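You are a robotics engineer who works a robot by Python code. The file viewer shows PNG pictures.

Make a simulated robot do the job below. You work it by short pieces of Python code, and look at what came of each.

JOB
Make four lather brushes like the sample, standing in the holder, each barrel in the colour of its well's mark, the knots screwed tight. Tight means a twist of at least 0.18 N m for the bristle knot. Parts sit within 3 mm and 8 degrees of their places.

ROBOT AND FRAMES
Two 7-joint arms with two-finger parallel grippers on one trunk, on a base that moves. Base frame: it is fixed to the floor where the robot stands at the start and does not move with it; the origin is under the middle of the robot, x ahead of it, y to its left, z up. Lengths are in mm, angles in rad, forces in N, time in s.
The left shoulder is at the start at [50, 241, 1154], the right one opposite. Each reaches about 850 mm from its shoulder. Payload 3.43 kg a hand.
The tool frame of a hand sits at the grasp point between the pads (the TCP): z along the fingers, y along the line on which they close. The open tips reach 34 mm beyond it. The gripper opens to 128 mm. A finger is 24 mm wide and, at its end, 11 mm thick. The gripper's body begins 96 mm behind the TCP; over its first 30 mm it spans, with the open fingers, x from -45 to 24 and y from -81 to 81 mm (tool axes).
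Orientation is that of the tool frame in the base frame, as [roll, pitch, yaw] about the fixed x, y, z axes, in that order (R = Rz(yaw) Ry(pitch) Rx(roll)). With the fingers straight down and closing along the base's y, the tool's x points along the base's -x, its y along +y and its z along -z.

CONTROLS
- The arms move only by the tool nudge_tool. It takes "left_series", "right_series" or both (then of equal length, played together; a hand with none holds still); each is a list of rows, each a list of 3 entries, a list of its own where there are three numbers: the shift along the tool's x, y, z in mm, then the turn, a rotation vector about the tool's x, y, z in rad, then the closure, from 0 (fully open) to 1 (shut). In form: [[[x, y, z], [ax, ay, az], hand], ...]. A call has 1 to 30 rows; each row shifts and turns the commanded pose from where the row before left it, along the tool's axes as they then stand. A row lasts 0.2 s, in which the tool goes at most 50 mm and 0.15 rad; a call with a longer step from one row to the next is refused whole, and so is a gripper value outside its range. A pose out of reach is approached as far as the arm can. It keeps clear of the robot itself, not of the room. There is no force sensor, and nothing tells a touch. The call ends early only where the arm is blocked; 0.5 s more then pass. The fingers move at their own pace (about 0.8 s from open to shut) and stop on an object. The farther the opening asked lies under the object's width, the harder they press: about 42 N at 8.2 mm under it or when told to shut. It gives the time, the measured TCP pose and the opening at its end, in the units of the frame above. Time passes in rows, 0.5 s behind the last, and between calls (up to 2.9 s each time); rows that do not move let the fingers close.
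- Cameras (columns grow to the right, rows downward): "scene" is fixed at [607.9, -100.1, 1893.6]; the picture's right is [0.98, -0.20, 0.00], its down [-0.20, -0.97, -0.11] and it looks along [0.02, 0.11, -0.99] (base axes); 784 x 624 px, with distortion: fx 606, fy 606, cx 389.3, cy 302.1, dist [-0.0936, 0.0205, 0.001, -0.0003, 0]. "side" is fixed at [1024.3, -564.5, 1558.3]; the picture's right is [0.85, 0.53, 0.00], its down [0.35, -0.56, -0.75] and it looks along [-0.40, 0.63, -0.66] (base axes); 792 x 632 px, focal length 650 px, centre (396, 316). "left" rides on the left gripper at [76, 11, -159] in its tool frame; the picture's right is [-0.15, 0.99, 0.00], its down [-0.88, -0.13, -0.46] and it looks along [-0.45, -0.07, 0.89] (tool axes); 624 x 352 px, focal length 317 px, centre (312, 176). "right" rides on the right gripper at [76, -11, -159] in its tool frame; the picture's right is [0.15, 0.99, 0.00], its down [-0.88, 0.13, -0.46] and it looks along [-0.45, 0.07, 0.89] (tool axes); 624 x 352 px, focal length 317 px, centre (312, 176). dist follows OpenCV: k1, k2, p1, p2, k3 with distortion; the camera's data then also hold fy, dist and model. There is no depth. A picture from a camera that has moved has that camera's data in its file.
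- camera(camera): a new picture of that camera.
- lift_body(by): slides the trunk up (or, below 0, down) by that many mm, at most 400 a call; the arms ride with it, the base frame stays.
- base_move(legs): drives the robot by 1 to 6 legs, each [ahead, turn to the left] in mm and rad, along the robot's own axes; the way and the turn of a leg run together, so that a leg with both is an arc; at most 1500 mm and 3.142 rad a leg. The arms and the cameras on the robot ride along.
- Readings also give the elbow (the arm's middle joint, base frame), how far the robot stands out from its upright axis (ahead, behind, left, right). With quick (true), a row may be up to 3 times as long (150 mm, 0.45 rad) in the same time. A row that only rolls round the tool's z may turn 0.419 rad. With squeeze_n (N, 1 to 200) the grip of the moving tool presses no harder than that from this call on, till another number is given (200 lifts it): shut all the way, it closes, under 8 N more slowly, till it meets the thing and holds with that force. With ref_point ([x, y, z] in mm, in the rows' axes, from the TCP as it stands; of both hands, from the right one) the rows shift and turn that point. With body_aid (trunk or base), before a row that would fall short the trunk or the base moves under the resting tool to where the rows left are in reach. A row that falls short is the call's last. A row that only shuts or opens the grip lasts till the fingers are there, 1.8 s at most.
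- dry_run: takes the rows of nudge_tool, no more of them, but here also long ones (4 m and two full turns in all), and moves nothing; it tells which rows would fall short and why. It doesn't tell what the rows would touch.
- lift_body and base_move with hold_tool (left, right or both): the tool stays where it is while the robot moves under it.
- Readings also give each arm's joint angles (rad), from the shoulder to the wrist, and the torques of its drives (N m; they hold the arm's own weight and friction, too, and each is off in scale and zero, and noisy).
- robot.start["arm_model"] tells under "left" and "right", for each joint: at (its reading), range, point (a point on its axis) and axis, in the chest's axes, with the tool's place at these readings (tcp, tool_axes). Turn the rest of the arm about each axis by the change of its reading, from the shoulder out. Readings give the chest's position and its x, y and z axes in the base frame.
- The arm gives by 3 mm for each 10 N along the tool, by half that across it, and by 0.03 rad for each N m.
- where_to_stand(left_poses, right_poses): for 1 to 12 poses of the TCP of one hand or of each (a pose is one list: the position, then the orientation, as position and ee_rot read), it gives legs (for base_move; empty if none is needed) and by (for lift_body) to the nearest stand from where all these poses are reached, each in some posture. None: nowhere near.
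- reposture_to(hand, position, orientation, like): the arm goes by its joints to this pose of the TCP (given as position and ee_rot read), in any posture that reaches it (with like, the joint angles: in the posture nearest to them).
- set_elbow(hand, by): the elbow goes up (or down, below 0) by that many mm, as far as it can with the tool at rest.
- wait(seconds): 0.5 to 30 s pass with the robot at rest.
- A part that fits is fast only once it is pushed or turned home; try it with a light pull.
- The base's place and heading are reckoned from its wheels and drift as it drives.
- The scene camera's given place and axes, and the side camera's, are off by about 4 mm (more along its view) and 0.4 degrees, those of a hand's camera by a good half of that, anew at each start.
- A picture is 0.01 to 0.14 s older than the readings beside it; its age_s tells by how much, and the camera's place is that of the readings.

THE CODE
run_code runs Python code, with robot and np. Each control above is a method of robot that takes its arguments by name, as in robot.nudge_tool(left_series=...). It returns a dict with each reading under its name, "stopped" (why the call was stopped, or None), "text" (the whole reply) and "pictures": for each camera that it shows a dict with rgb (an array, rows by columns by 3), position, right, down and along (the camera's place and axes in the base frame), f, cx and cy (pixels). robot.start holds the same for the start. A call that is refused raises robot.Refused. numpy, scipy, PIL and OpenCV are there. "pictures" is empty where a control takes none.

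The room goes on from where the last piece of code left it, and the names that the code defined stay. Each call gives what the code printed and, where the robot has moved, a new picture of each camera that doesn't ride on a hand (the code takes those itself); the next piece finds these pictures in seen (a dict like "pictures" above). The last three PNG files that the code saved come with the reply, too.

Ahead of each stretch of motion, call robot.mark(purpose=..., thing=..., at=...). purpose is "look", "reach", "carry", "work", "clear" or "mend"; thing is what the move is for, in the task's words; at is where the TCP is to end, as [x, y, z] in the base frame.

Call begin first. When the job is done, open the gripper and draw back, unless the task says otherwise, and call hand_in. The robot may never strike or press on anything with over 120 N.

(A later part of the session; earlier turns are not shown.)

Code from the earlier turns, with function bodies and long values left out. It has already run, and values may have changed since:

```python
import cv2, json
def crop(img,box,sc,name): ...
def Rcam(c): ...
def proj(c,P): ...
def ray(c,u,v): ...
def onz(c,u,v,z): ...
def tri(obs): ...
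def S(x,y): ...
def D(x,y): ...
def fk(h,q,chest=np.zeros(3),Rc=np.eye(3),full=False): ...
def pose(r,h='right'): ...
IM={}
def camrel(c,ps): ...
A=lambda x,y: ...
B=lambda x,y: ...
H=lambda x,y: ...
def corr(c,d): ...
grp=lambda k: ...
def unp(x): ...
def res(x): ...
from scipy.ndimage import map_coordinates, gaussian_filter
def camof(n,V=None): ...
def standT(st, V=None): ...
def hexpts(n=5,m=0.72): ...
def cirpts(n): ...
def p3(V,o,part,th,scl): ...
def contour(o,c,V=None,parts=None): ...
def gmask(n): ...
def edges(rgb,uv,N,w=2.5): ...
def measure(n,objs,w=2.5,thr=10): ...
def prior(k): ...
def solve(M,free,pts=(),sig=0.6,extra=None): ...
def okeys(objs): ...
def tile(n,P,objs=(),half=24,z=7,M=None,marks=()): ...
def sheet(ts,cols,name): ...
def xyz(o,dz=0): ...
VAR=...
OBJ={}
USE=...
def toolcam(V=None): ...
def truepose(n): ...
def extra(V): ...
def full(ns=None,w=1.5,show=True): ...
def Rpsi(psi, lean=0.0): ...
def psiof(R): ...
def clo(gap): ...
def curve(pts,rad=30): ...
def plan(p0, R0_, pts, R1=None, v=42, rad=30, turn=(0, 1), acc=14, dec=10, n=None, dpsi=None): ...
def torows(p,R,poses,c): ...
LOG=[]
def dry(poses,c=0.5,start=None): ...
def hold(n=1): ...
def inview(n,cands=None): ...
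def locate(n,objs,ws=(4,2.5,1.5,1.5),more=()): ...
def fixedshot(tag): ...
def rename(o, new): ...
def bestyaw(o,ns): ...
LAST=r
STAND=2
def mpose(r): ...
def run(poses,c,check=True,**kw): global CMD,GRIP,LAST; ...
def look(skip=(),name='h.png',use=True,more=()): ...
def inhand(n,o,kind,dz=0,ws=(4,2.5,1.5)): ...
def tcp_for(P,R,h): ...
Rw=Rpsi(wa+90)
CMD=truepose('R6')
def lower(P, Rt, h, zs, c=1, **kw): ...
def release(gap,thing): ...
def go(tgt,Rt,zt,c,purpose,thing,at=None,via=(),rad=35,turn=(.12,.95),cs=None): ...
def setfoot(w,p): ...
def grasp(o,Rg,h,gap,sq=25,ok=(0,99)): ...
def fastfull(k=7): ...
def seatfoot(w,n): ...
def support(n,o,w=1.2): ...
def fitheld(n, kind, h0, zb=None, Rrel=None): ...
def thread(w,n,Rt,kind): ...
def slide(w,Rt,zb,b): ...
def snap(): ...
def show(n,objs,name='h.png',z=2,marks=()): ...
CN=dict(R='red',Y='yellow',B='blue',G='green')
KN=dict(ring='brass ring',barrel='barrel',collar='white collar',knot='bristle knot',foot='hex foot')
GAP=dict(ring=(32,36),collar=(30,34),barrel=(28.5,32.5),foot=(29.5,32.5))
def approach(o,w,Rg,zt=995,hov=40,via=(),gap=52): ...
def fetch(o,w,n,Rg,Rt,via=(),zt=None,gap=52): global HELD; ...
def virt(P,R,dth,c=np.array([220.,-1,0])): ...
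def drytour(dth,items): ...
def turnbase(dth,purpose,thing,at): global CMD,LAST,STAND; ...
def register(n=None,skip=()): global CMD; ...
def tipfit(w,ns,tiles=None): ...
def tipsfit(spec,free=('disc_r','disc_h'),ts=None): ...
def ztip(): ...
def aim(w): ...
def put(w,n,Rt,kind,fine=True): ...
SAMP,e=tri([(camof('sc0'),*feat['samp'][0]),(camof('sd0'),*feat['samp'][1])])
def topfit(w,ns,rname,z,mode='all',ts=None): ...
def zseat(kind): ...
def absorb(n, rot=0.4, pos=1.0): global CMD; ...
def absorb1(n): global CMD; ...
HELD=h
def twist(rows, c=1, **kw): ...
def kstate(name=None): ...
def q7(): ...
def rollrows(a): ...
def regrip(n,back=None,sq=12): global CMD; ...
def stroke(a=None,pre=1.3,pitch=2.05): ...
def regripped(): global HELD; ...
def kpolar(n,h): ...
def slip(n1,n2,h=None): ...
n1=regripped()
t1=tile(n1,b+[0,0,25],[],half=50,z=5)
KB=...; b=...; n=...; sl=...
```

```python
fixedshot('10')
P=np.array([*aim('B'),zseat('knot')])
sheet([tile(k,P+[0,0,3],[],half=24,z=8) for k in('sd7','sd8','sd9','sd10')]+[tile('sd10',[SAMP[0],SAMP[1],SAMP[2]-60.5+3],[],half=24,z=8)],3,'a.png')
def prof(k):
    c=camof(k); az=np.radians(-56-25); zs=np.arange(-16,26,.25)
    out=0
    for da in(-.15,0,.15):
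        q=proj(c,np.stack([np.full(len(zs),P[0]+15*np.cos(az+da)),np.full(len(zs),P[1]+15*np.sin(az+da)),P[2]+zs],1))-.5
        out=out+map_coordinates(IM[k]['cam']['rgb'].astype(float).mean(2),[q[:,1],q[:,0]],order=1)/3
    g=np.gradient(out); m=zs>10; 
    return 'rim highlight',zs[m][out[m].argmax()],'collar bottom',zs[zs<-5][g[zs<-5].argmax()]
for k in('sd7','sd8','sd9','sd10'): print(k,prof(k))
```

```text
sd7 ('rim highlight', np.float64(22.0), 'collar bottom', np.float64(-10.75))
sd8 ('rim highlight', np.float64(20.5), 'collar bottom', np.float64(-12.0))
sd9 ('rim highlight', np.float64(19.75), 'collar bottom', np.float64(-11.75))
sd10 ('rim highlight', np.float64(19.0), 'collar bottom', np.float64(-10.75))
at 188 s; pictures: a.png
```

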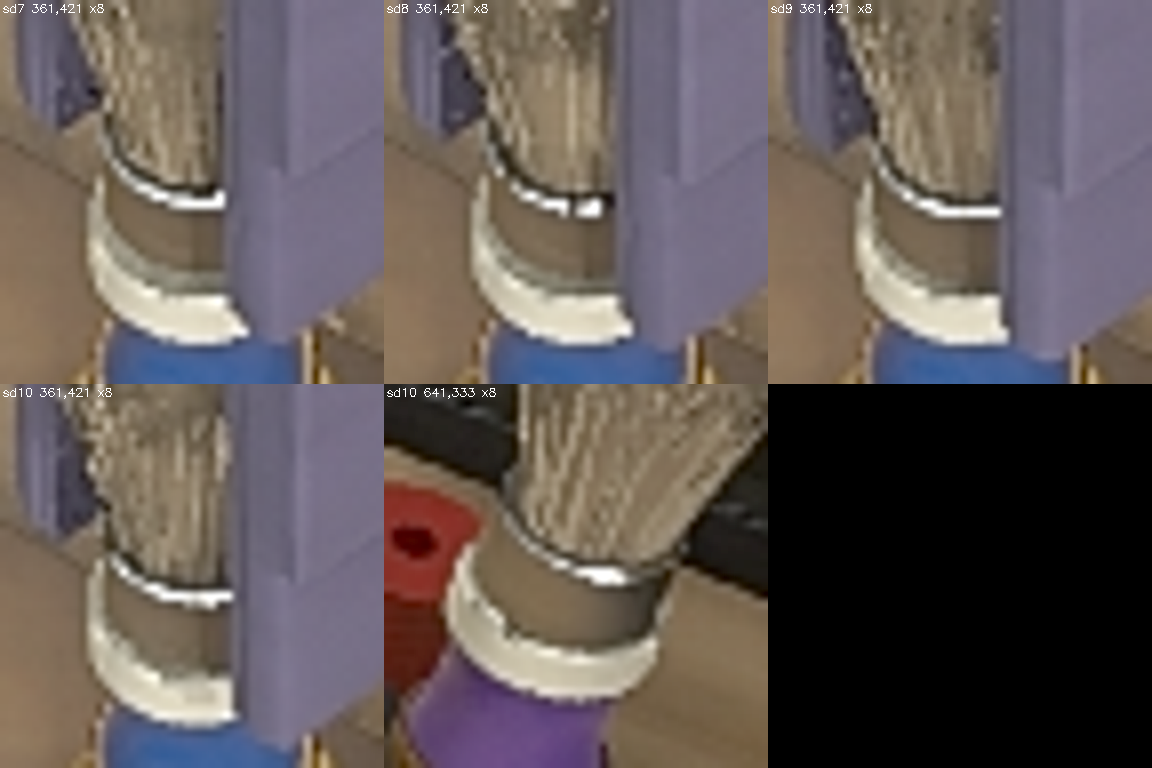

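```python
KB[2]=zseat('knot')+.3
regrip(n); n1=regripped(); absorb(n1,pos=.5,rot=.2)
stroke(a=1.8,pitch=1.,pre=1.); n,b=kstate(); sl,c=slip(n1,n); t1=tile(n1,b+[0,0,25],[],half=50,z=5)
if c[0]>.18 and LAST['right_joint torques'][6]<.17:
    stroke(a=1.8,pitch=1.,pre=0); n,b=kstate(); sl,c=slip(n1,n)
sheet([t1,tile(n,b+[0,0,25],[],half=50,z=5)],2,'a.png')
```

```text
t 193.7 n 18 at [ 767.4 -179.4  973.9] err [-0.9  0.8 -1.3] rot [0.004 0.003 0.002] gap 37.8 q [1.478, 1.944, -1.321, 2.058, -1.457, 1.696, -2.803] tq7 -0.02
R74 {'R74': 0.2} ['collarB', 'collarC', 'green', 'wellY', 'wellB', 'knotA', 'markB', 'markG'] true [ 768.7 -179.9  974.7] true-cmd [ 0.4   0.33 -0.54] [0.0045 0.0037 0.0032]
R74 in hand [-0.01 -0.04 36.02] res 0.22 support [6, 16, 16, 14, 13]
t 195.5 n 7 at [ 767.2 -180.1  973.8] err [-1.3 -0.   0.1] rot [-0.001 -0.003 -0.001] gap 37.8 q [1.414, 1.953, -1.278, 2.063, -1.447, 1.67, -0.998] tq7 0.08
R75 {'R75': 0.13} ['wellY', 'wellB', 'wellG', 'markR', 'markY', 'markB'] true [ 768.3 -179.9  974. ] true-cmd [-0.18  0.11  0.28] [-0.0028 -0.0019 -0.0022]
R75 in hand [ 0.16  0.28 36.02] res 0.36 support [11, 19, 19, 19, 8]
knot above collar -0.44 side [0.26 0.21] press 0.28 psi 110.1
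knot turned in the hand by 0 deg; match 0.37 at zero 0.37 noise 0.04
t 197.8 n 7 at [ 767.2 -179.7  973.4] err [-1.3  0.4  0. ] rot [ 0.001 -0.001  0.005] gap 37.8 q [1.388, 1.957, -1.265, 2.065, -1.442, 1.655, 0.794] tq7 0.1
R76 {'R76': 0.21} ['collarB', 'collarC', 'green', 'wellY', 'wellB', 'knotC', 'markY', 'markB', 'markG'] true [ 768.6 -179.6  973.5] true-cmd [0.03 0.44 0.1 ] [ 0.0015 -0.0006  0.0045]
R76 in hand [-1.23  0.49 36.02] res 0.45 support [18, 18, 18, 10, 16]
knot above collar -0.91 side [0.45 0.76] press 0.1 psi 7.4
knot turned in the hand by -27 deg; match 0.08 at zero 0.04 noise 0.03
at 198 s; pictures: scene, side, a.png
```

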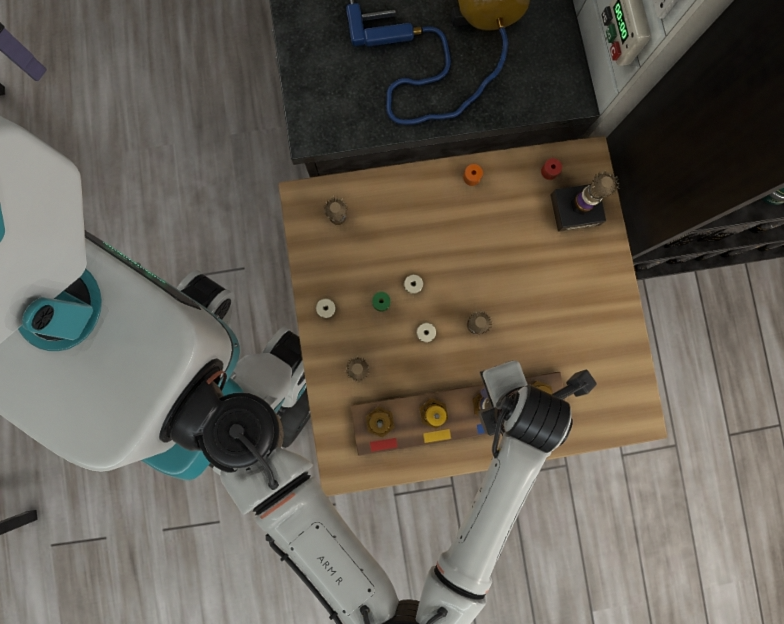

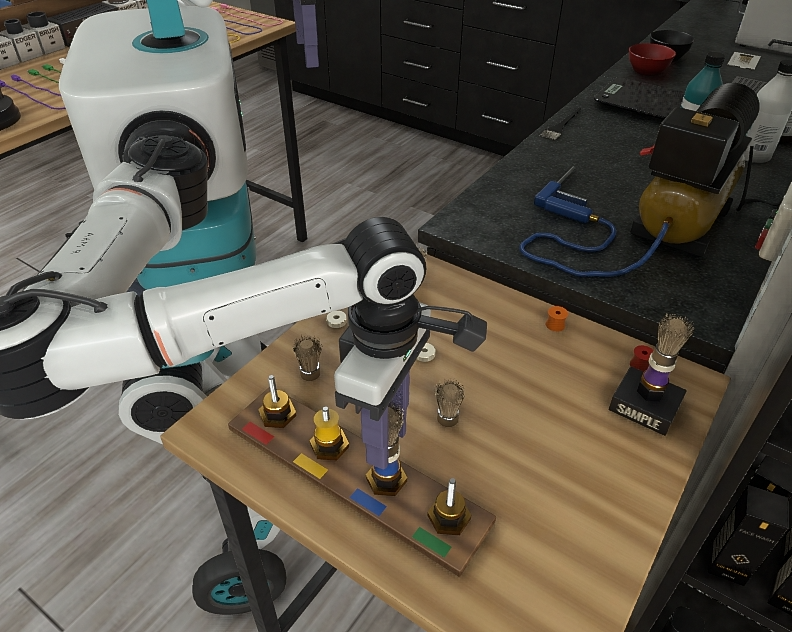

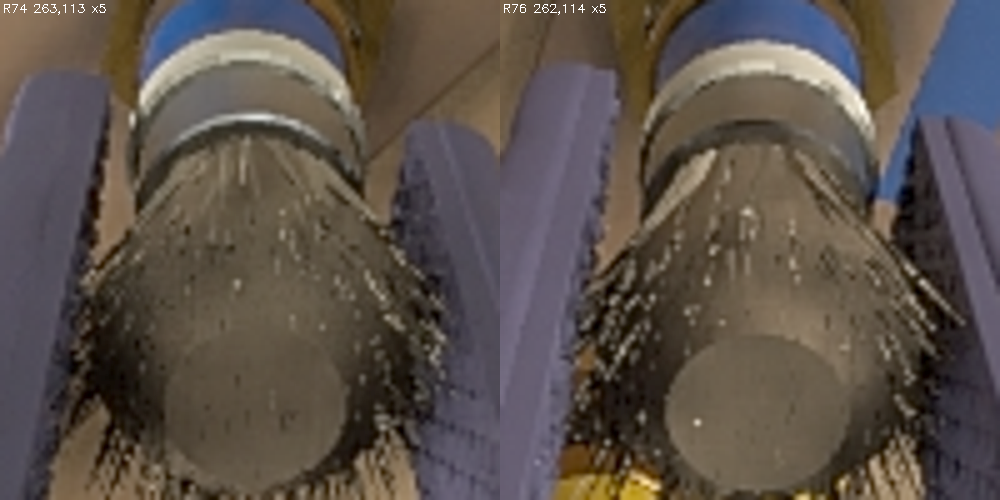

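```python
base7=np.mean([l[1]['right_joint torques'][6] for l in LOG[:60]]); print('zero',base7.round(3),np.std([l[1]['right_joint torques'][6] for l in LOG[:60]]).round(3))
n0=n
robot.mark(purpose='work',thing='tighten the bristle knot of the blue brush',at=CMD[0].tolist())
twist([(.5,0),(0,.07),(0,.07)],squeeze_n=24)
n,b=kstate(); HELD=fitheld(n,'knot',HELD); slip(n0,n)
```

```text
zero -0.009 0.053
t 199.2 n 3 at [ 767.  -179.8  973.4] err [-1.5  0.3  0.5] rot [0.    0.001 0.01 ] gap 37.2 q [1.375, 1.958, -1.257, 2.065, -1.44, 1.651, 0.927] tq7 0.39
R77 {'R77': 0.18} ['collarB', 'collarC', 'green', 'wellY', 'wellB', 'knotC', 'markY', 'markB', 'markG'] true [ 768.6 -179.9  973.8] true-cmd [0.08 0.1  0.84] [ 0.001  -0.0004  0.0116]
R77 in hand [-1.05  0.47 36.02] res 0.34 support [18, 18, 18, 16, 13]
knot above collar -0.66 side [0.49 0.41] press 0.84 psi -0.2
R77 in hand [-1.05  0.47 36.02] res 0.34 support [18, 18, 18, 16, 13]
knot turned in the hand by -1 deg; match 0.37 at zero 0.36 noise 0.06
at 199 s; pictures: scene, side
```

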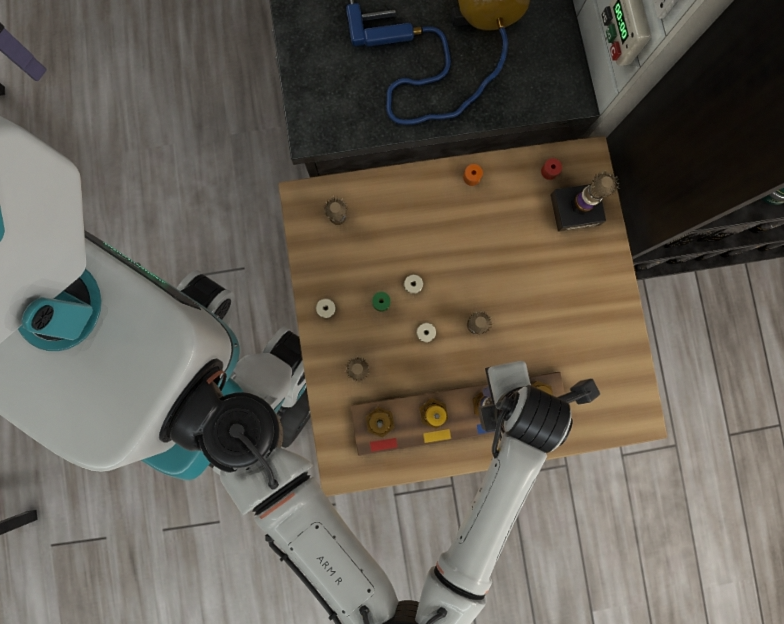

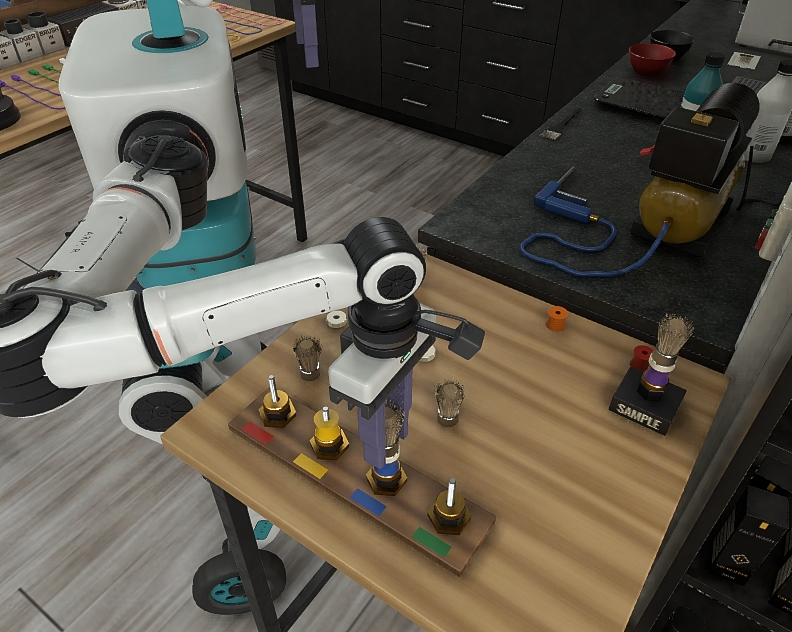

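```python
print('table far edge',onz(camof('R49'),470,75,VAR['z0']).round(),onz(camof('R49'),432.5,146,VAR['z0']).round(),onz(camof('R55'),537.5,180,VAR['z0']).round())
print('cabinet corner',onz(camof('sc0'),633,256,VAR['z0']).round(),onz(camof('sc0'),607,138,VAR['z0']).round())
print('cab edge',tri([(camof('sc0'),700,219.5),(camof('sd0'),770,335)]))
absorb(n,pos=.3,rot=0)
release(56,'finished blue brush')
run(plan(*CMD,[[*CMD[0][:2],1052]],Rpsi(35),turn=(0,1)),clo(56))
r=turnbase(0.3,'reach','barrel for the red brush',xyz('red',37))
n=register()
```

```text
table far edge [1083.   99.  859.] [1083.   41.  859.] [1089.  245.  859.]
cabinet corner [1085.   18.  859.] [1095.  240.  859.]
cab edge (array([1083.05281228,   22.56039101, 1112.21934233]), [array([ 4.6, -2.8]), array([-7.7,  1.8])])
t 200.0 n 1 at [ 767.  -179.8  973.4] err [-1.5  0.2  0.3] rot [0.001 0.001 0.003] gap 56.4 q [1.375, 1.958, -1.257, 2.065, -1.44, 1.649, 0.934] tq7 0.04
t 201.7 n 6 at [ 767.1 -181.2 1052.7] err [-1.5 -1.2  0.7] rot [ 0.001 -0.004 -0.001] gap 56.4 q [1.265, 1.916, -0.902, 1.984, -1.318, 1.873, 0.326] tq7 -0.05
None [217.0, -4.0, 1.138] [796.4, 10.8, 1052.9] [695.7, -256.4, 1196.8] [-16.2, 437.1, 1099.3]
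[(205, np.float64(-0.04)), (182, np.float64(-0.044)), (178, np.float64(-0.036)), (149, np.float64(-0.032)), (147, np.float64(-0.048)), (125, np.float64(-0.028))]
R78 {'R78': 0.15} ['collarA', 'collarB', 'green', 'wellY', 'wellB', 'wellG', 'knotB', 'knotC', 'markG'] [ 796.8  -11.4 1052.3] 52.0 [  0.5206 -21.1534  -0.0431  -0.0001  -0.0001  -0.0399]
at 203 s; pictures: scene, side, h.png
```

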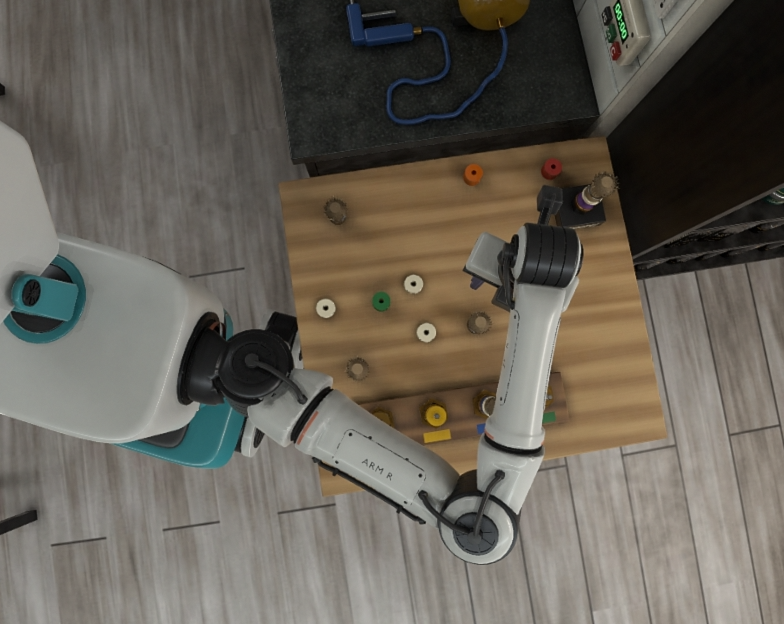

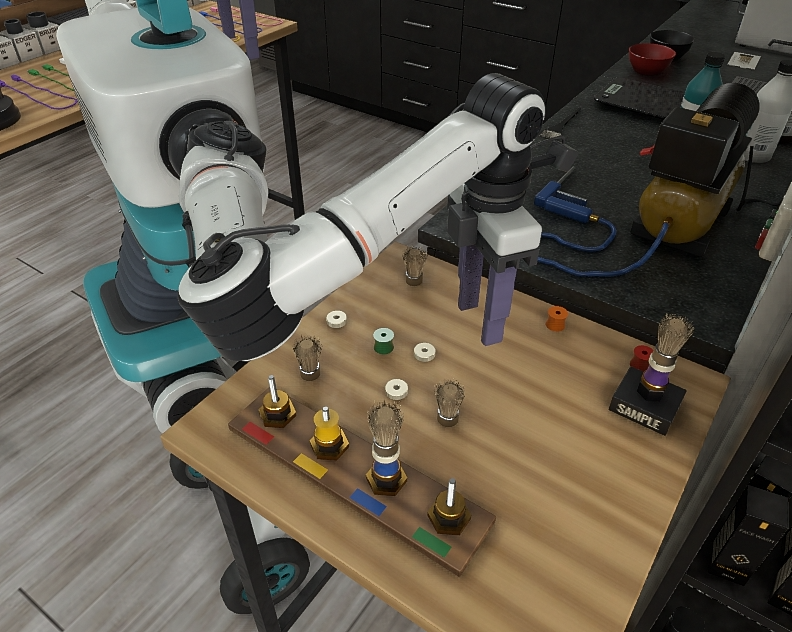

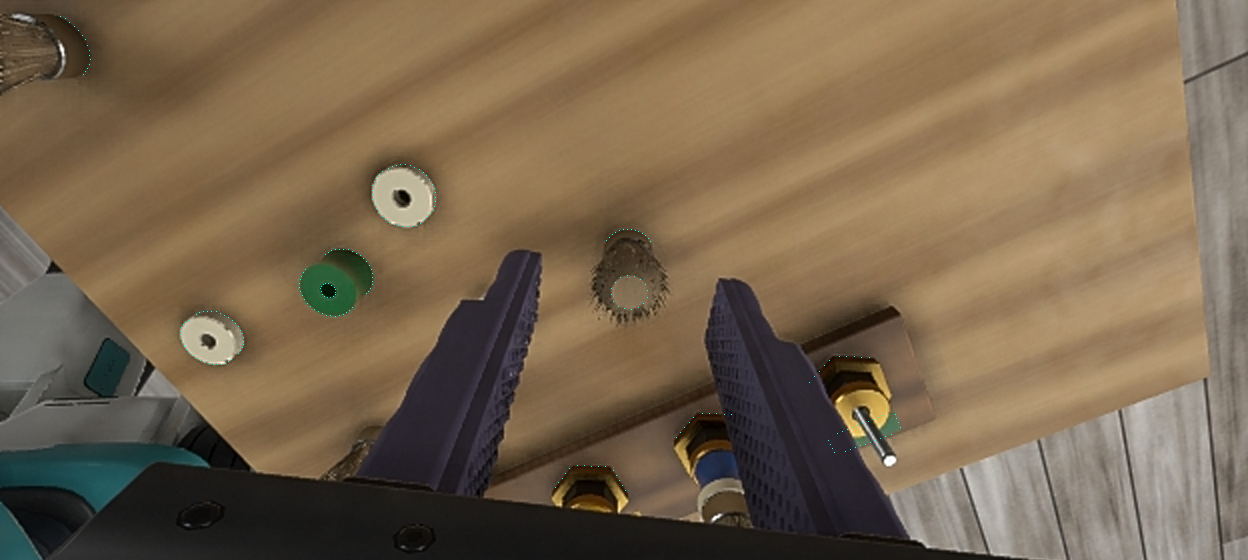

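```python
print(xyz('red').round(1)); Rg=Rpsi(111); print((Rg.T@(SAMP-xyz('red',37))).round())
n,sup=approach('red','R',Rg,zt=0,hov=48,gap=48,via=[[925,180,1025],[*xyz('red')[:2],990]])
```

```text
[973.8 197.6 859.2]
[ -83.    1. -119.]
t 206.0 n 12 at [975.2 195.6 941.3] err [ 1.5 -2.   0.1] rot [0.002 0.    0.002] gap 48.4 q [1.414, 0.988, -1.115, 0.787, -1.862, 1.733, -1.086] tq7 -0.18
R79 {'R79': 0.18} ['red'] true [974.  197.4 940.5] true-cmd [ 0.27 -0.19 -0.75] [ 0.0024 -0.0008  0.0016]
support of red 56
at 206 s; pictures: scene, side, h.png
```

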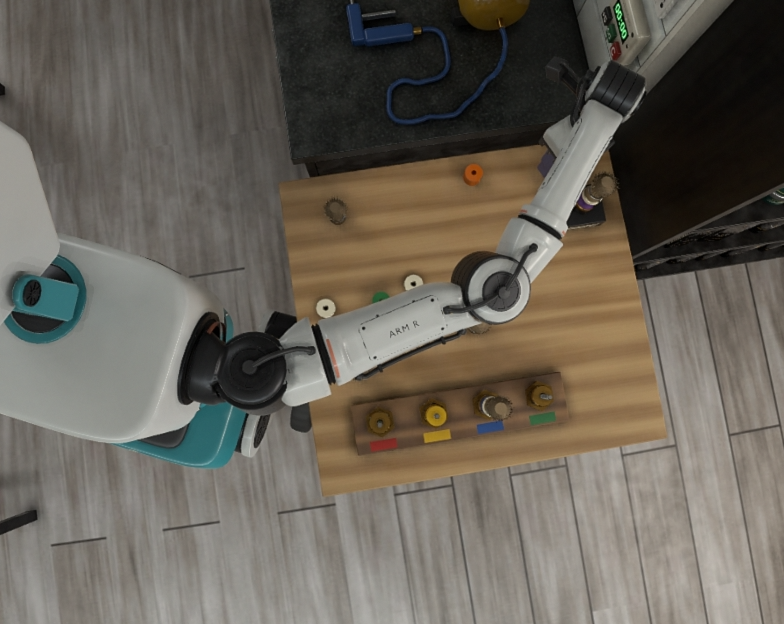

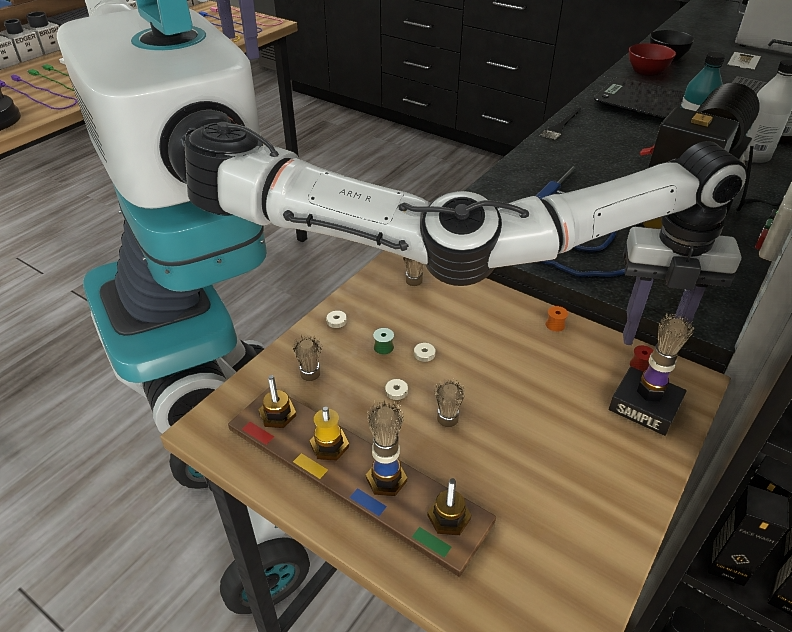

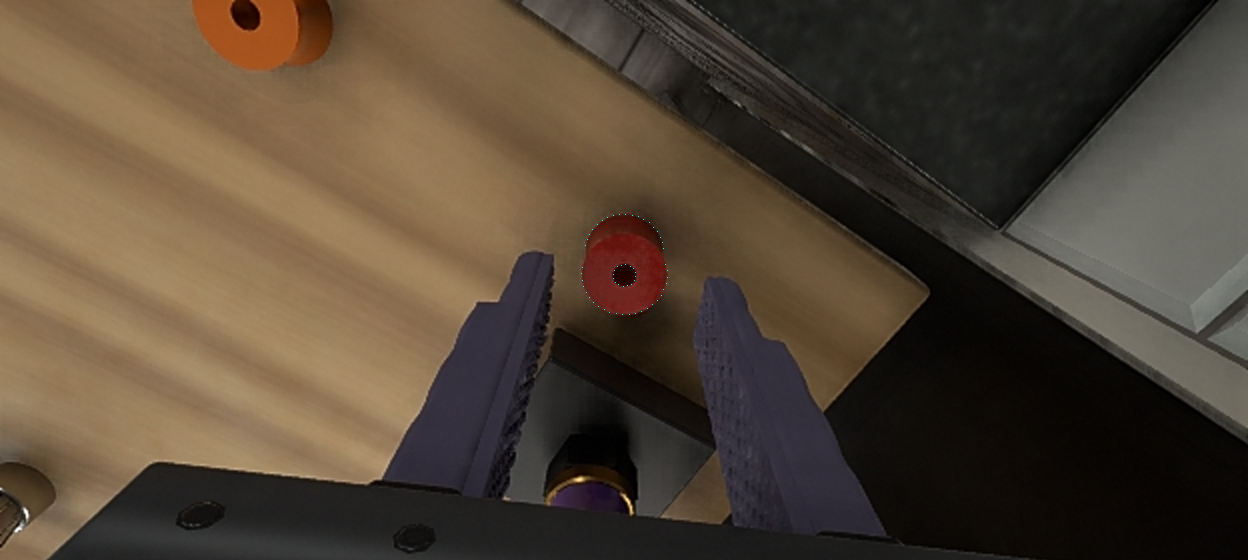

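```python
absorb(n,pos=.6); o='red'
grasp(o,Rg,37,48,ok=GAP['barrel'])
n=snap(); p,R=truepose(n); HELD=fitheld(n,'barrel',R.T@(xyz(o)-p)*[1,0,1],VAR['z0']); OBJ[o]['gone']=True
DTH=-0.88
P1,R1_=virt([600,-115,1000],Rw,DTH); print(P1.round(),psiof(R1_))
go(P1,R1_,1002,1,'carry','barrel onto the red brush',at=tcp_for([*aim('R'),zseat('barrel')],Rw,HELD),rad=45,turn=(.25,.95))
def drytour(dth,items):
    ps=[]
    for o,z,psi in items: ps.append(virt([*xyz(o)[:2],z],Rpsi(psi),dth))
    print(dth,robot.dry_run(right_series=torows(*CMD,ps,.5))['text'])
drytour(DTH,[('wellR',1000,87),('wellR',938,87),('wellR',1000,87),('collarA',1000,87),('collarA',895,87),('collarA',1000,87),('green',896,87),('wellG',1000,87),('wellG',938,87),('wellG',1050,87),('knotB',1000,150),('knotB',896,150),('knotB',1000,150),('knotA',1000,150),('knotA',896,150)])
drytour(DTH,[('wellR',1000,150),('wellR',976,235),('wellR',976,150),('wellR',976,60),('wellR',976,-20),('wellR',976,-75),('wellR',1050,-75)])
```

```text
t 208.5 n 5 at [973.7 196.6 897.5] err [-0.1 -0.9  1.3] rot [0.002 0.    0.002] gap 29.6 q [1.318, 0.99, -1.117, 0.796, -1.836, 1.641, -1.077] tq7 0.03
R80 in hand [-1.01  0.16 36.94] res 0.2 support [44, 44, 44, 44, 4]
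[ 550.  219. 1000.] 137.64565206333344
t 212.2 n 16 at [ 550.6  220.8 1000.7] err [0.6 1.6 0.7] rot [ 0.001  0.002 -0.004] gap 29.5 q [1.63, 0.899, -1.326, 2.204, -1.367, 1.778, 0.028] tq7 -0.03
-0.88 every row is in reach
-0.88 every row is in reach
at 212 s; pictures: scene, side
```

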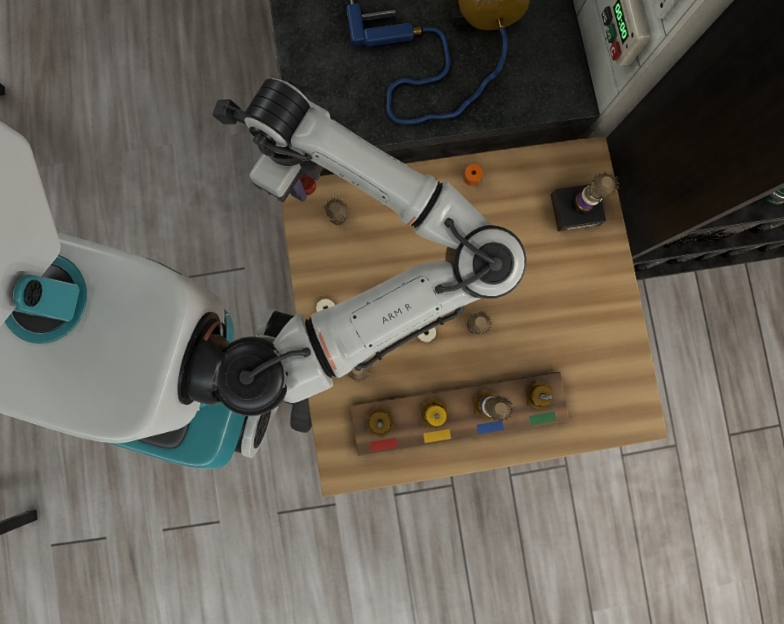

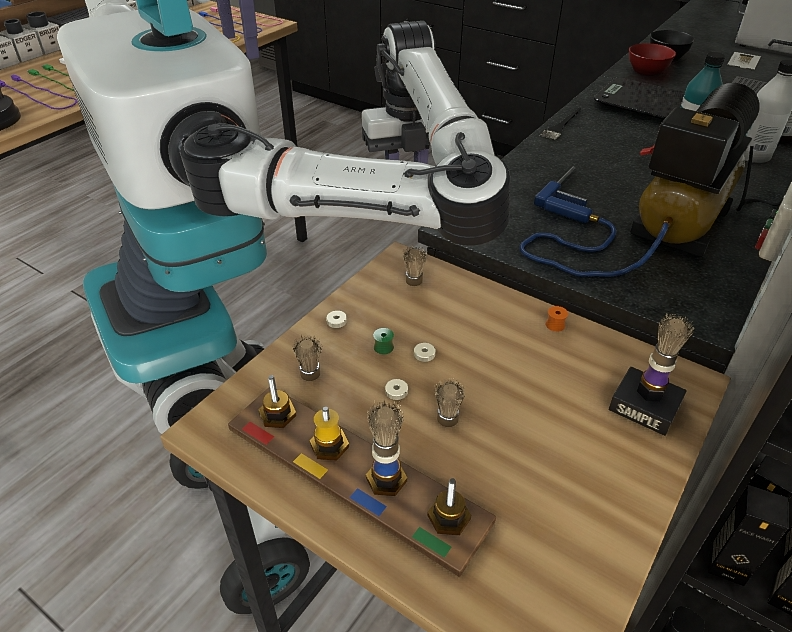

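```python
r=turnbase(DTH,'carry','barrel onto the red brush',tcp_for([*aim('R'),zseat('barrel')],Rw,HELD))
n=register()
tipsfit(dict(R=['R66','R68','R70','R73',n],Y=['R66','R68','R70','R73',n],G=['R65','R66','R68','R70','R73']),free=())
HELD=fitheld(n,'barrel',HELD)
```

```text
None [219.0, -3.1, 0.218] [600.5, -112.1, 1000.8] [577.2, -404.5, 1167.9] [424.9, 453.4, 1099.3]
[(134, np.float64(-0.008)), (125, np.float64(-0.012)), (109, np.float64(-0.004)), (99, np.float64(-0.016)), (70, np.float64(0.0)), (57, np.float64(0.008))]
R81 {'R81': 0.2} ['collarC', 'wellR', 'wellY', 'wellB', 'wellG', 'knotA', 'knotC', 'markR', 'markB', 'markG'] [ 599.9 -114.3 1000. ] 86.7 [ 1.2988 -3.8375 -0.6725  0.0001  0.0001 -0.0092]
{'R65': 0.14, 'R66': 0.22, 'R68': 0.21, 'R70': 0.18, 'R73': 0.3, 'R81': 0.28} {'disc_r': np.float64(2.99), 'disc_h': np.float64(73.73)}
R [-0.06  0.6 ]
Y [-0.19 -0.47]
G [-0.51  0.26]
R81 in hand [-0.77  0.08 36.94] res 0.27 support [42, 43, 43, 43, 43]
at 215 s; pictures: scene, side, h.png
```

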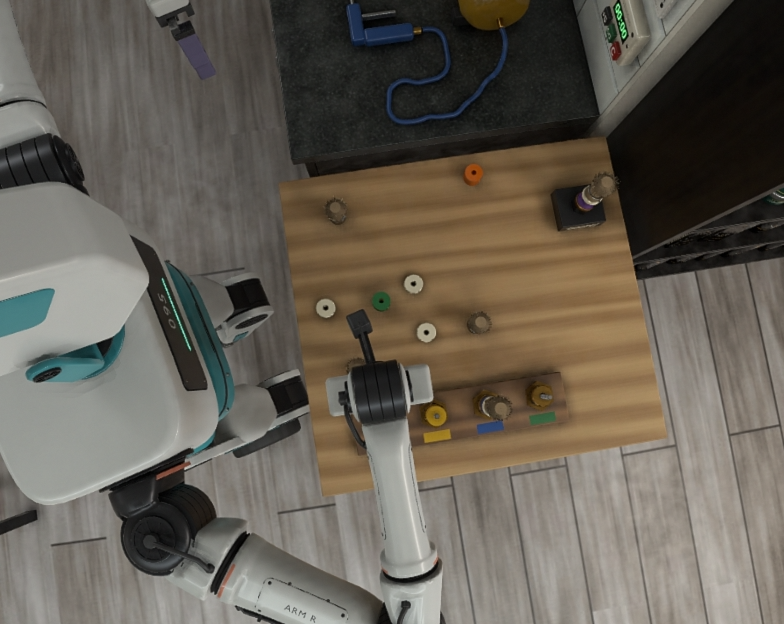

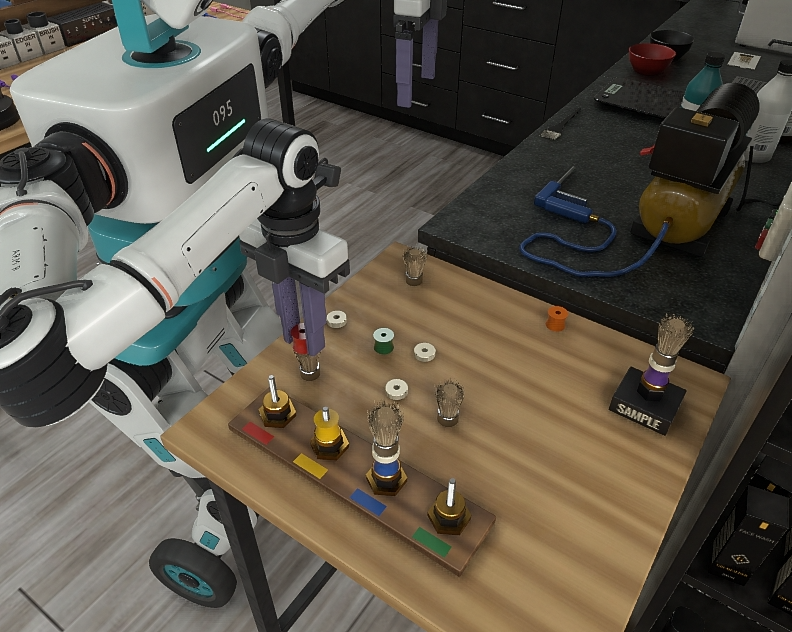

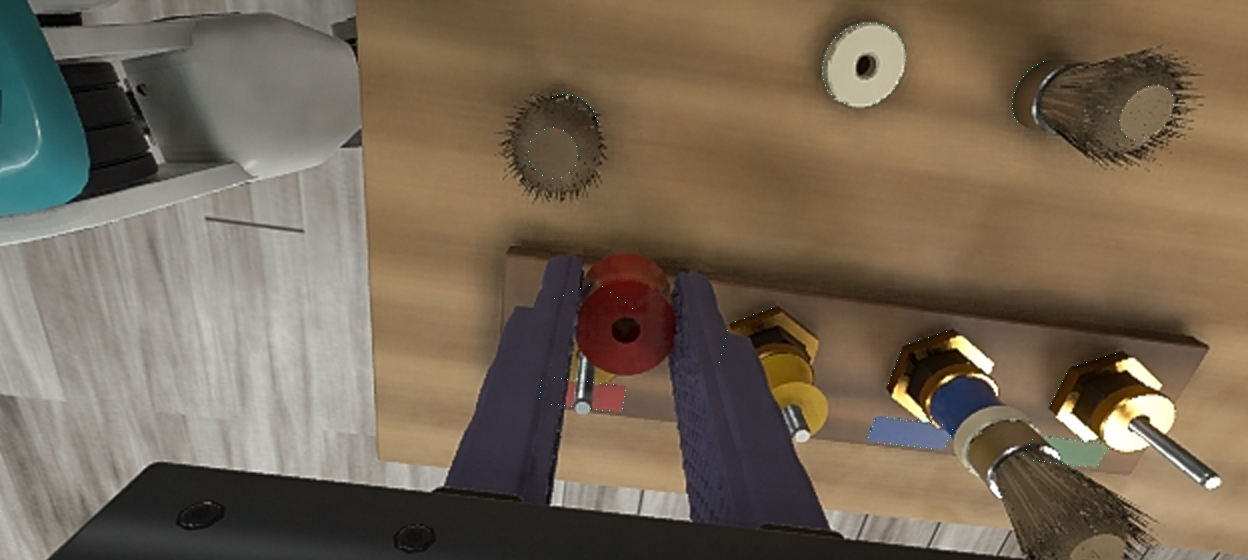

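```python
def put(w,n,Rt,kind):
    absorb1(n); zt=ztip(); P=aim(w); sk=['mark'+w,'well'+w]
    lower(P,Rt,HELD,[zt+4.5,zt+2.5])
    n,p,R=look(skip=sk,name=None); e=p+R@HELD-[*P,zt]; print('bottom-tip',e.round(2)); absorb(n,pos=.8,rot=.1)
    assert np.hypot(*e[:2])<2.6
    lower(P,Rt,HELD,[zt+1,zt-.7,zt-3,zt-6])
    n,p,R=look(skip=sk,name=None); h=fitheld(n,kind,HELD); b=p+R@HELD
    print('bottom-tip',(b-[*P,zt]).round(2),'shift in hand',(h-HELD).round(2)); t1=tile(n,b+[0,0,10],['held'],half=42,z=4)
    if not(p[2]-CMD[0][2]<1.7 and np.linalg.norm(h-HELD)<.8):
        show(n,['held']); raise RuntimeError('not threaded?')
    absorb(n,pos=.5,rot=.1)
    run(plan(*CMD,[tcp_for([*P,zseat(kind)+.3],Rt,HELD)],Rt,v=16,acc=8,dec=5),1)
    n,p,R=look(skip=sk,name=None); e=p+R@HELD-[*P,zseat(kind)]; print('bottom-seat',e.round(2))
    sheet([t1,tile(n,p+R@HELD+[0,0,10],[],half=42,z=4)],2,'a.png'); assert e[2]<2.5
    absorb(n,pos=.3,rot=.2)
    release(50,f'{KN[kind]} on the {CN[w]} brush')
w='R'; tgt=tcp_for([*aim(w),ztip()+7],Rw,HELD)
go(tgt,Rw,0,1,'carry','barrel onto the red brush',at=tcp_for([*aim(w),zseat('barrel')],Rw,HELD))
n,p,R=look(skip=['markR','wellR'],name=None); print('bottom-tip',(p+R@HELD-[*aim(w),ztip()]).round(2))
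put('R',n,Rw,'barrel')
n,sup=approach('collarA','R',Rw,zt=998,hov=42,gap=50)
```

```text
t 216.3 n 4 at [ 588.1 -170.6  990.9] err [ 0.3 -0.5  0.4] rot [ 0.    -0.001 -0.003] gap 29.5 q [1.59, 1.117, -1.297, 2.313, -1.365, 1.778, -0.093] tq7 -0.1
R82 {'R82': 0.29} ['wellY', 'wellB', 'wellG', 'markY', 'markB', 'markG'] true [ 587.8 -170.5  990.5] true-cmd [-0.01 -0.37 -0.03] [-0.0005  0.0002 -0.0015]
bottom-tip [-0.02 -0.39  6.97]
t 217.2 n 2 at [ 588.1 -170.3  986.2] err [ 0.3 -0.2  0.2] rot [-0.    -0.003 -0.003] gap 29.5 q [1.58, 1.117, -1.304, 2.32, -1.381, 1.768, -0.091] tq7 -0.03
R83 {'R83': 0.18} ['wellY', 'wellB', 'wellG', 'markY', 'markB', 'markG'] true [ 586.6 -169.8  985.9] true-cmd [-1.21  0.3  -0.12] [-0.001  -0.0017  0.0002]
bottom-tip [-1.15  0.26  2.38]
t 218.2 n 4 at [ 589.1 -169.7  976.4] err [ 1.3  0.5 -1.1] rot [ 0.    -0.001 -0.003] gap 29.5 q [1.557, 1.119, -1.316, 2.32, -1.41, 1.752, -0.096] tq7 -0.07
R84 {'R84': 0.44} ['wellY', 'wellB', 'wellG', 'markY', 'markB', 'markG'] true [ 589.5 -169.6  975.3] true-cmd [ 1.7   0.56 -2.26] [-0.0014 -0.0002 -0.0026]
R84 in hand [-0.8   0.11 36.95] res 0.26 support [44, 44, 44, 44, 44]
bottom-tip [ 1.71  0.5  -8.26] shift in hand [-0.03  0.02  0.  ]
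t 219.5 n 5 at [ 587.7 -170.3  939.9] err [-0.1 -0.2  0.3] rot [ 0.    -0.001 -0.003] gap 29.5 q [1.471, 1.138, -1.363, 2.347, -1.518, 1.684, -0.103] tq7 -0.01
R85 {'R85': 0.22} ['wellY', 'wellB', 'markY', 'markB', 'markG'] true [ 586.4 -169.8  941.1] true-cmd [-1.36  0.34  1.5 ] [-0.0015 -0.0007 -0.0002]
bottom-seat [-1.34  0.29  1.8 ]
t 220.2 n 1 at [ 586.1 -170.4  940.7] err [-1.3 -0.4  0.6] rot [ 0.    -0.002 -0.003] gap 50.0 q [1.471, 1.138, -1.363, 2.351, -1.518, 1.684, -0.099] tq7 -0.04
t 222.8 n 11 at [538.9  35.9 934.5] err [ 3.6  1.2 -0.7] rot [-0.    -0.003 -0.003] gap 50.0 q [1.571, 0.351, -1.503, 2.091, -1.538, 1.63, 0.429] tq7 0.08
R86 {'R86': 0.26} ['collarA', 'collarB', 'collarC', 'green', 'knotC'] true [537.3  36.9 935.5] true-cmd [2.01 2.18 0.34] [-0.0022 -0.0001 -0.0011]
support of collarA 30
at 223 s; pictures: scene, side, a.png, h.png
```

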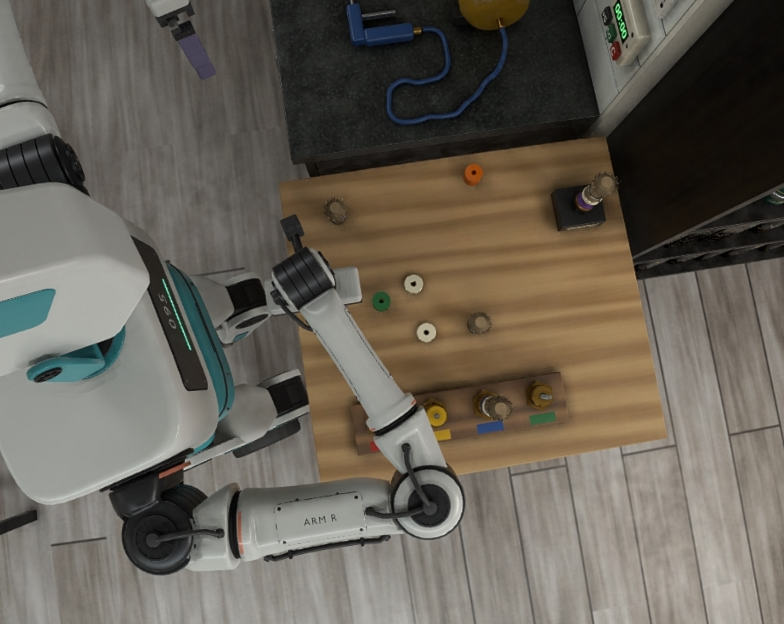

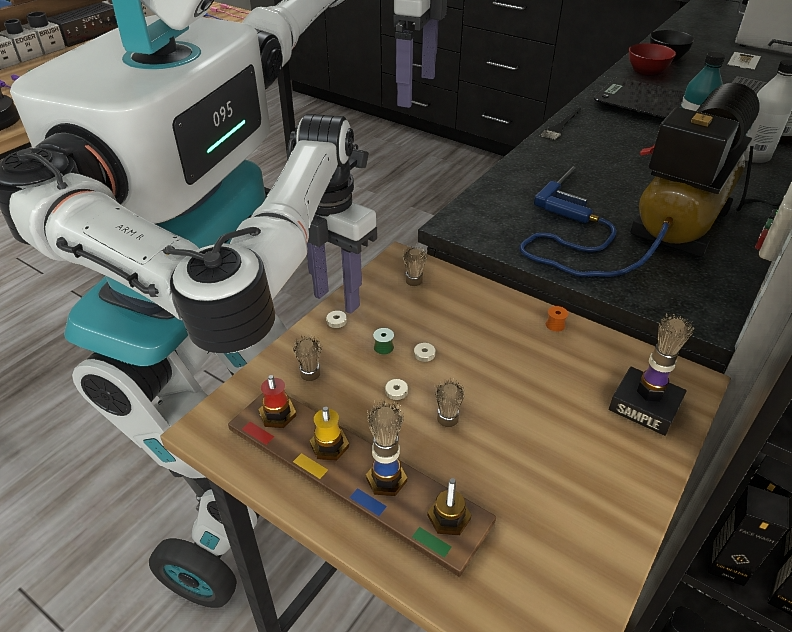

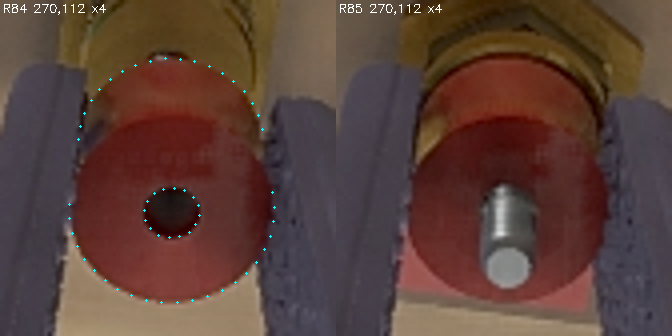

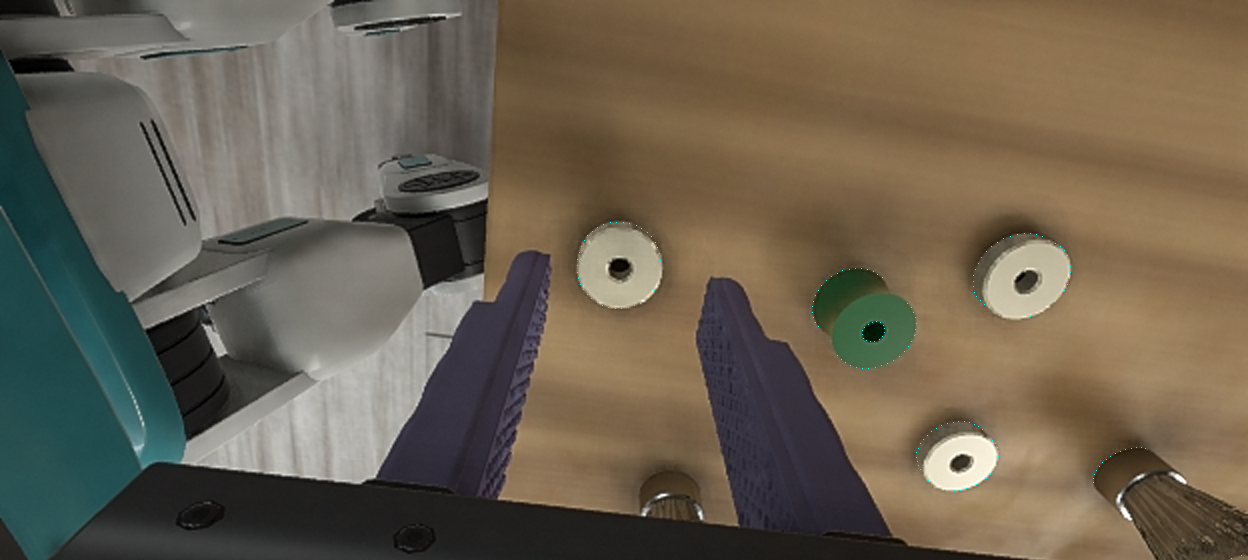

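```python
TOP=dict(R=88,Y=88,B=140,G=88)
_snap2=snap
def addmask(n):
    m=gmask(n).copy(); c=camof(n); th=np.linspace(0,2*np.pi,16,endpoint=False)
    for w,t in TOP.items():
        segs=[[(18,30),(17,79)],[(5,79),(5,88)]] if t<100 else [[(18,30),(17,97)],[(15,97),(23,128),(20,142)]]
        for sg in segs:
            P=np.vstack([np.stack([aim(w)[0]+r_*np.cos(th),aim(w)[1]+r_*np.sin(th),np.full(16,VAR['z0']+z)],1) for r_,z in sg])
            if ((P-c['position'])@c['along']).min()<30: continue
            mm=np.zeros_like(m); cv2.fillConvexPoly(mm,cv2.convexHull(proj(c,P).astype(np.int32)),1); m|=cv2.dilate(mm,np.ones((5,5),np.uint8))
    IM[n]['lmask']=m
def snap():
    n=_snap2(); addmask(n); return n
_measure=measure
def measure(n,objs,w=2.5,thr=10):
    if 'lmask' in IM[n] and all(OBJ[o]['kind'] in('mark','well') or not OBJ[o].get('gone') for o in objs):
        keep=IM[n]['mask']; IM[n]['mask']=IM[n]['lmask']
        try: return _measure(n,objs,w,thr)
        finally: IM[n]['mask']=keep
    return _measure(n,objs,w,thr)
def restand():
    ns=[k for k in USE if IM[k].get('stand')==STAND and IM[k]['kind']=='right'][-10:]
    for ww in(2.5,1.5): e=solve(sum([measure(k,USE[k],ww) for k in ns],[]),[('im',k,i) for k in ns for i in range(6)]+[('st',STAND,i) for i in range(6)])
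    print(e,np.array([VAR[('st',STAND,i)] for i in range(6)]).round(4))
for k in range(81,87): addmask(f'R{k}')
restand(); print([(truepose(f'R{k}')[0]-IM[f'R{k}']['cmd'][0]).round(1) for k in range(82,87)], LAST['right_elbow'])
tipsfit(dict(R=['R85']),free=())
n=fetch('collarA','R',n,Rw,Rw,gap=50)
put('R',n,Rw,'collar')
n,sup=approach('green','G',Rw,zt=998,hov=48,gap=48); print(LAST['right_elbow'])
```

```text
{'R81': 0.21, 'R82': 0.17, 'R83': 0.16, 'R84': 0.22, 'R85': 0.15, 'R86': 0.21} [ 0.5543 -3.3699  0.1381  0.0001 -0.     -0.0075]
[array([-0.4, -0.3,  0.6]), array([-1.5,  0.4,  0.5]), array([ 1.2,  0.7, -1.6]), array([-1.7,  0.4,  2. ]), array([1.9, 2.1, 0.5])] [630.9, -242.8, 1156.7]
{'R85': 0.16} {'disc_r': np.float64(2.99), 'disc_h': np.float64(73.73)}
R [-1.71  0.05]
t 225.0 n 5 at [535.8  32.  894.3] err [ 0.5 -2.7 -0.9] rot [ 0.    -0.001 -0.001] gap 31.2 q [1.501, 0.365, -1.576, 2.105, -1.642, 1.58, 0.429] tq7 0.02
R87 {'R87': 0.2} ['collarB', 'collarC', 'green', 'knotC'] true [535.5  32.7 895.5] true-cmd [ 0.23 -1.99  0.28] [-0.0008 -0.0004  0.0016]
R87 in hand [ 2.05  0.05 36.28] res 0.32 support [19, 30, 30, 30, 30]
t 227.7 n 11 at [ 586.6 -173.   992.2] err [0.2 0.4 1.3] rot [-0.002 -0.001 -0.001] gap 31.1 q [1.578, 1.129, -1.29, 2.32, -1.37, 1.78, -0.101] tq7 0.07
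R88 {'R88': 0.16} ['wellY', 'wellB', 'wellG', 'markY', 'markB', 'markG'] true [ 586.2 -173.9  991.2] true-cmd [-0.13 -0.55  0.32] [-0.0011  0.0003  0.0017]
R88 in hand [ 1.96  0.65 36.27] res 0.78 support [14, 30, 28, 28, 28]
bottom-tip [ 0.45 -0.71  8.32]
t 228.3 n 2 at [ 586.1 -174.1  985.5] err [ 0.3 -0.8  0.1] rot [-0.002 -0.001 -0.001] gap 31.1 q [1.564, 1.134, -1.297, 2.327, -1.386, 1.768, -0.101] tq7 -0.07
R89 {'R89': 0.12} ['wellY', 'wellB', 'wellG', 'markY', 'markB', 'markG'] true [ 585.6 -173.8  984.5] true-cmd [-0.1  -0.51 -0.84] [-0.0036 -0.0004 -0.0013]
bottom-tip [-0.08 -0.64  1.65]
t 229.4 n 4 at [ 588.  -173.4  977.1] err [ 2.2 -0.1  0.2] rot [ 0.    -0.001 -0.001] gap 31.1 q [1.546, 1.136, -1.307, 2.332, -1.412, 1.752, -0.101] tq7 0.01
R90 {'R90': 0.22} ['wellY', 'wellB', 'wellG', 'markY', 'markB', 'markG'] true [ 586.6 -173.2  976.8] true-cmd [ 0.83  0.04 -0.07] [-0.0022  0.0006 -0.0001]
R90 in hand [ 2.12  0.75 36.27] res 0.55 support [28, 33, 33, 33, 29]
bottom-tip [ 0.8  -0.04 -6.08] shift in hand [ 0.16  0.1  -0.  ]
t 230.4 n 3 at [ 586.  -175.9  965.7] err [ 0.2 -2.6  0.5] rot [-0.    -0.003 -0.001] gap 31.1 q [1.518, 1.148, -1.321, 2.342, -1.445, 1.731, -0.108] tq7 -0.01
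R91 {'R91': 0.15} ['wellY', 'wellB', 'wellG', 'markY', 'markB', 'markG'] true [ 585.5 -174.3  966.3] true-cmd [-0.25 -1.07  1.1 ] [-0.0025 -0.0024 -0.0002]
bottom-seat [-0.16 -1.17  1.4 ]
t 231.2 n 1 at [ 586.3 -175.7  966.2] err [ 0.6 -2.1  0.7] rot [ 0.    -0.002 -0.001] gap 50.0 q [1.518, 1.152, -1.319, 2.344, -1.445, 1.731, -0.112] tq7 -0.05
t 233.6 n 10 at [630.5  24.7 941.4] err [-0.  -1.1  0.2] rot [ 0.002 -0.001 -0.001] gap 47.8 q [1.539, 0.431, -1.456, 1.854, -1.571, 1.674, 0.108] tq7 -0.01
R92 {'R92': 0.21} ['collarB', 'green', 'knotC'] true [628.5  25.9 941.3] true-cmd [-1.97  0.16  0.09] [-0.0007 -0.      0.    ]
support of green 56
[626.7, -271.8, 1142.4]
at 234 s; pictures: scene, side, a.png, h.png
```

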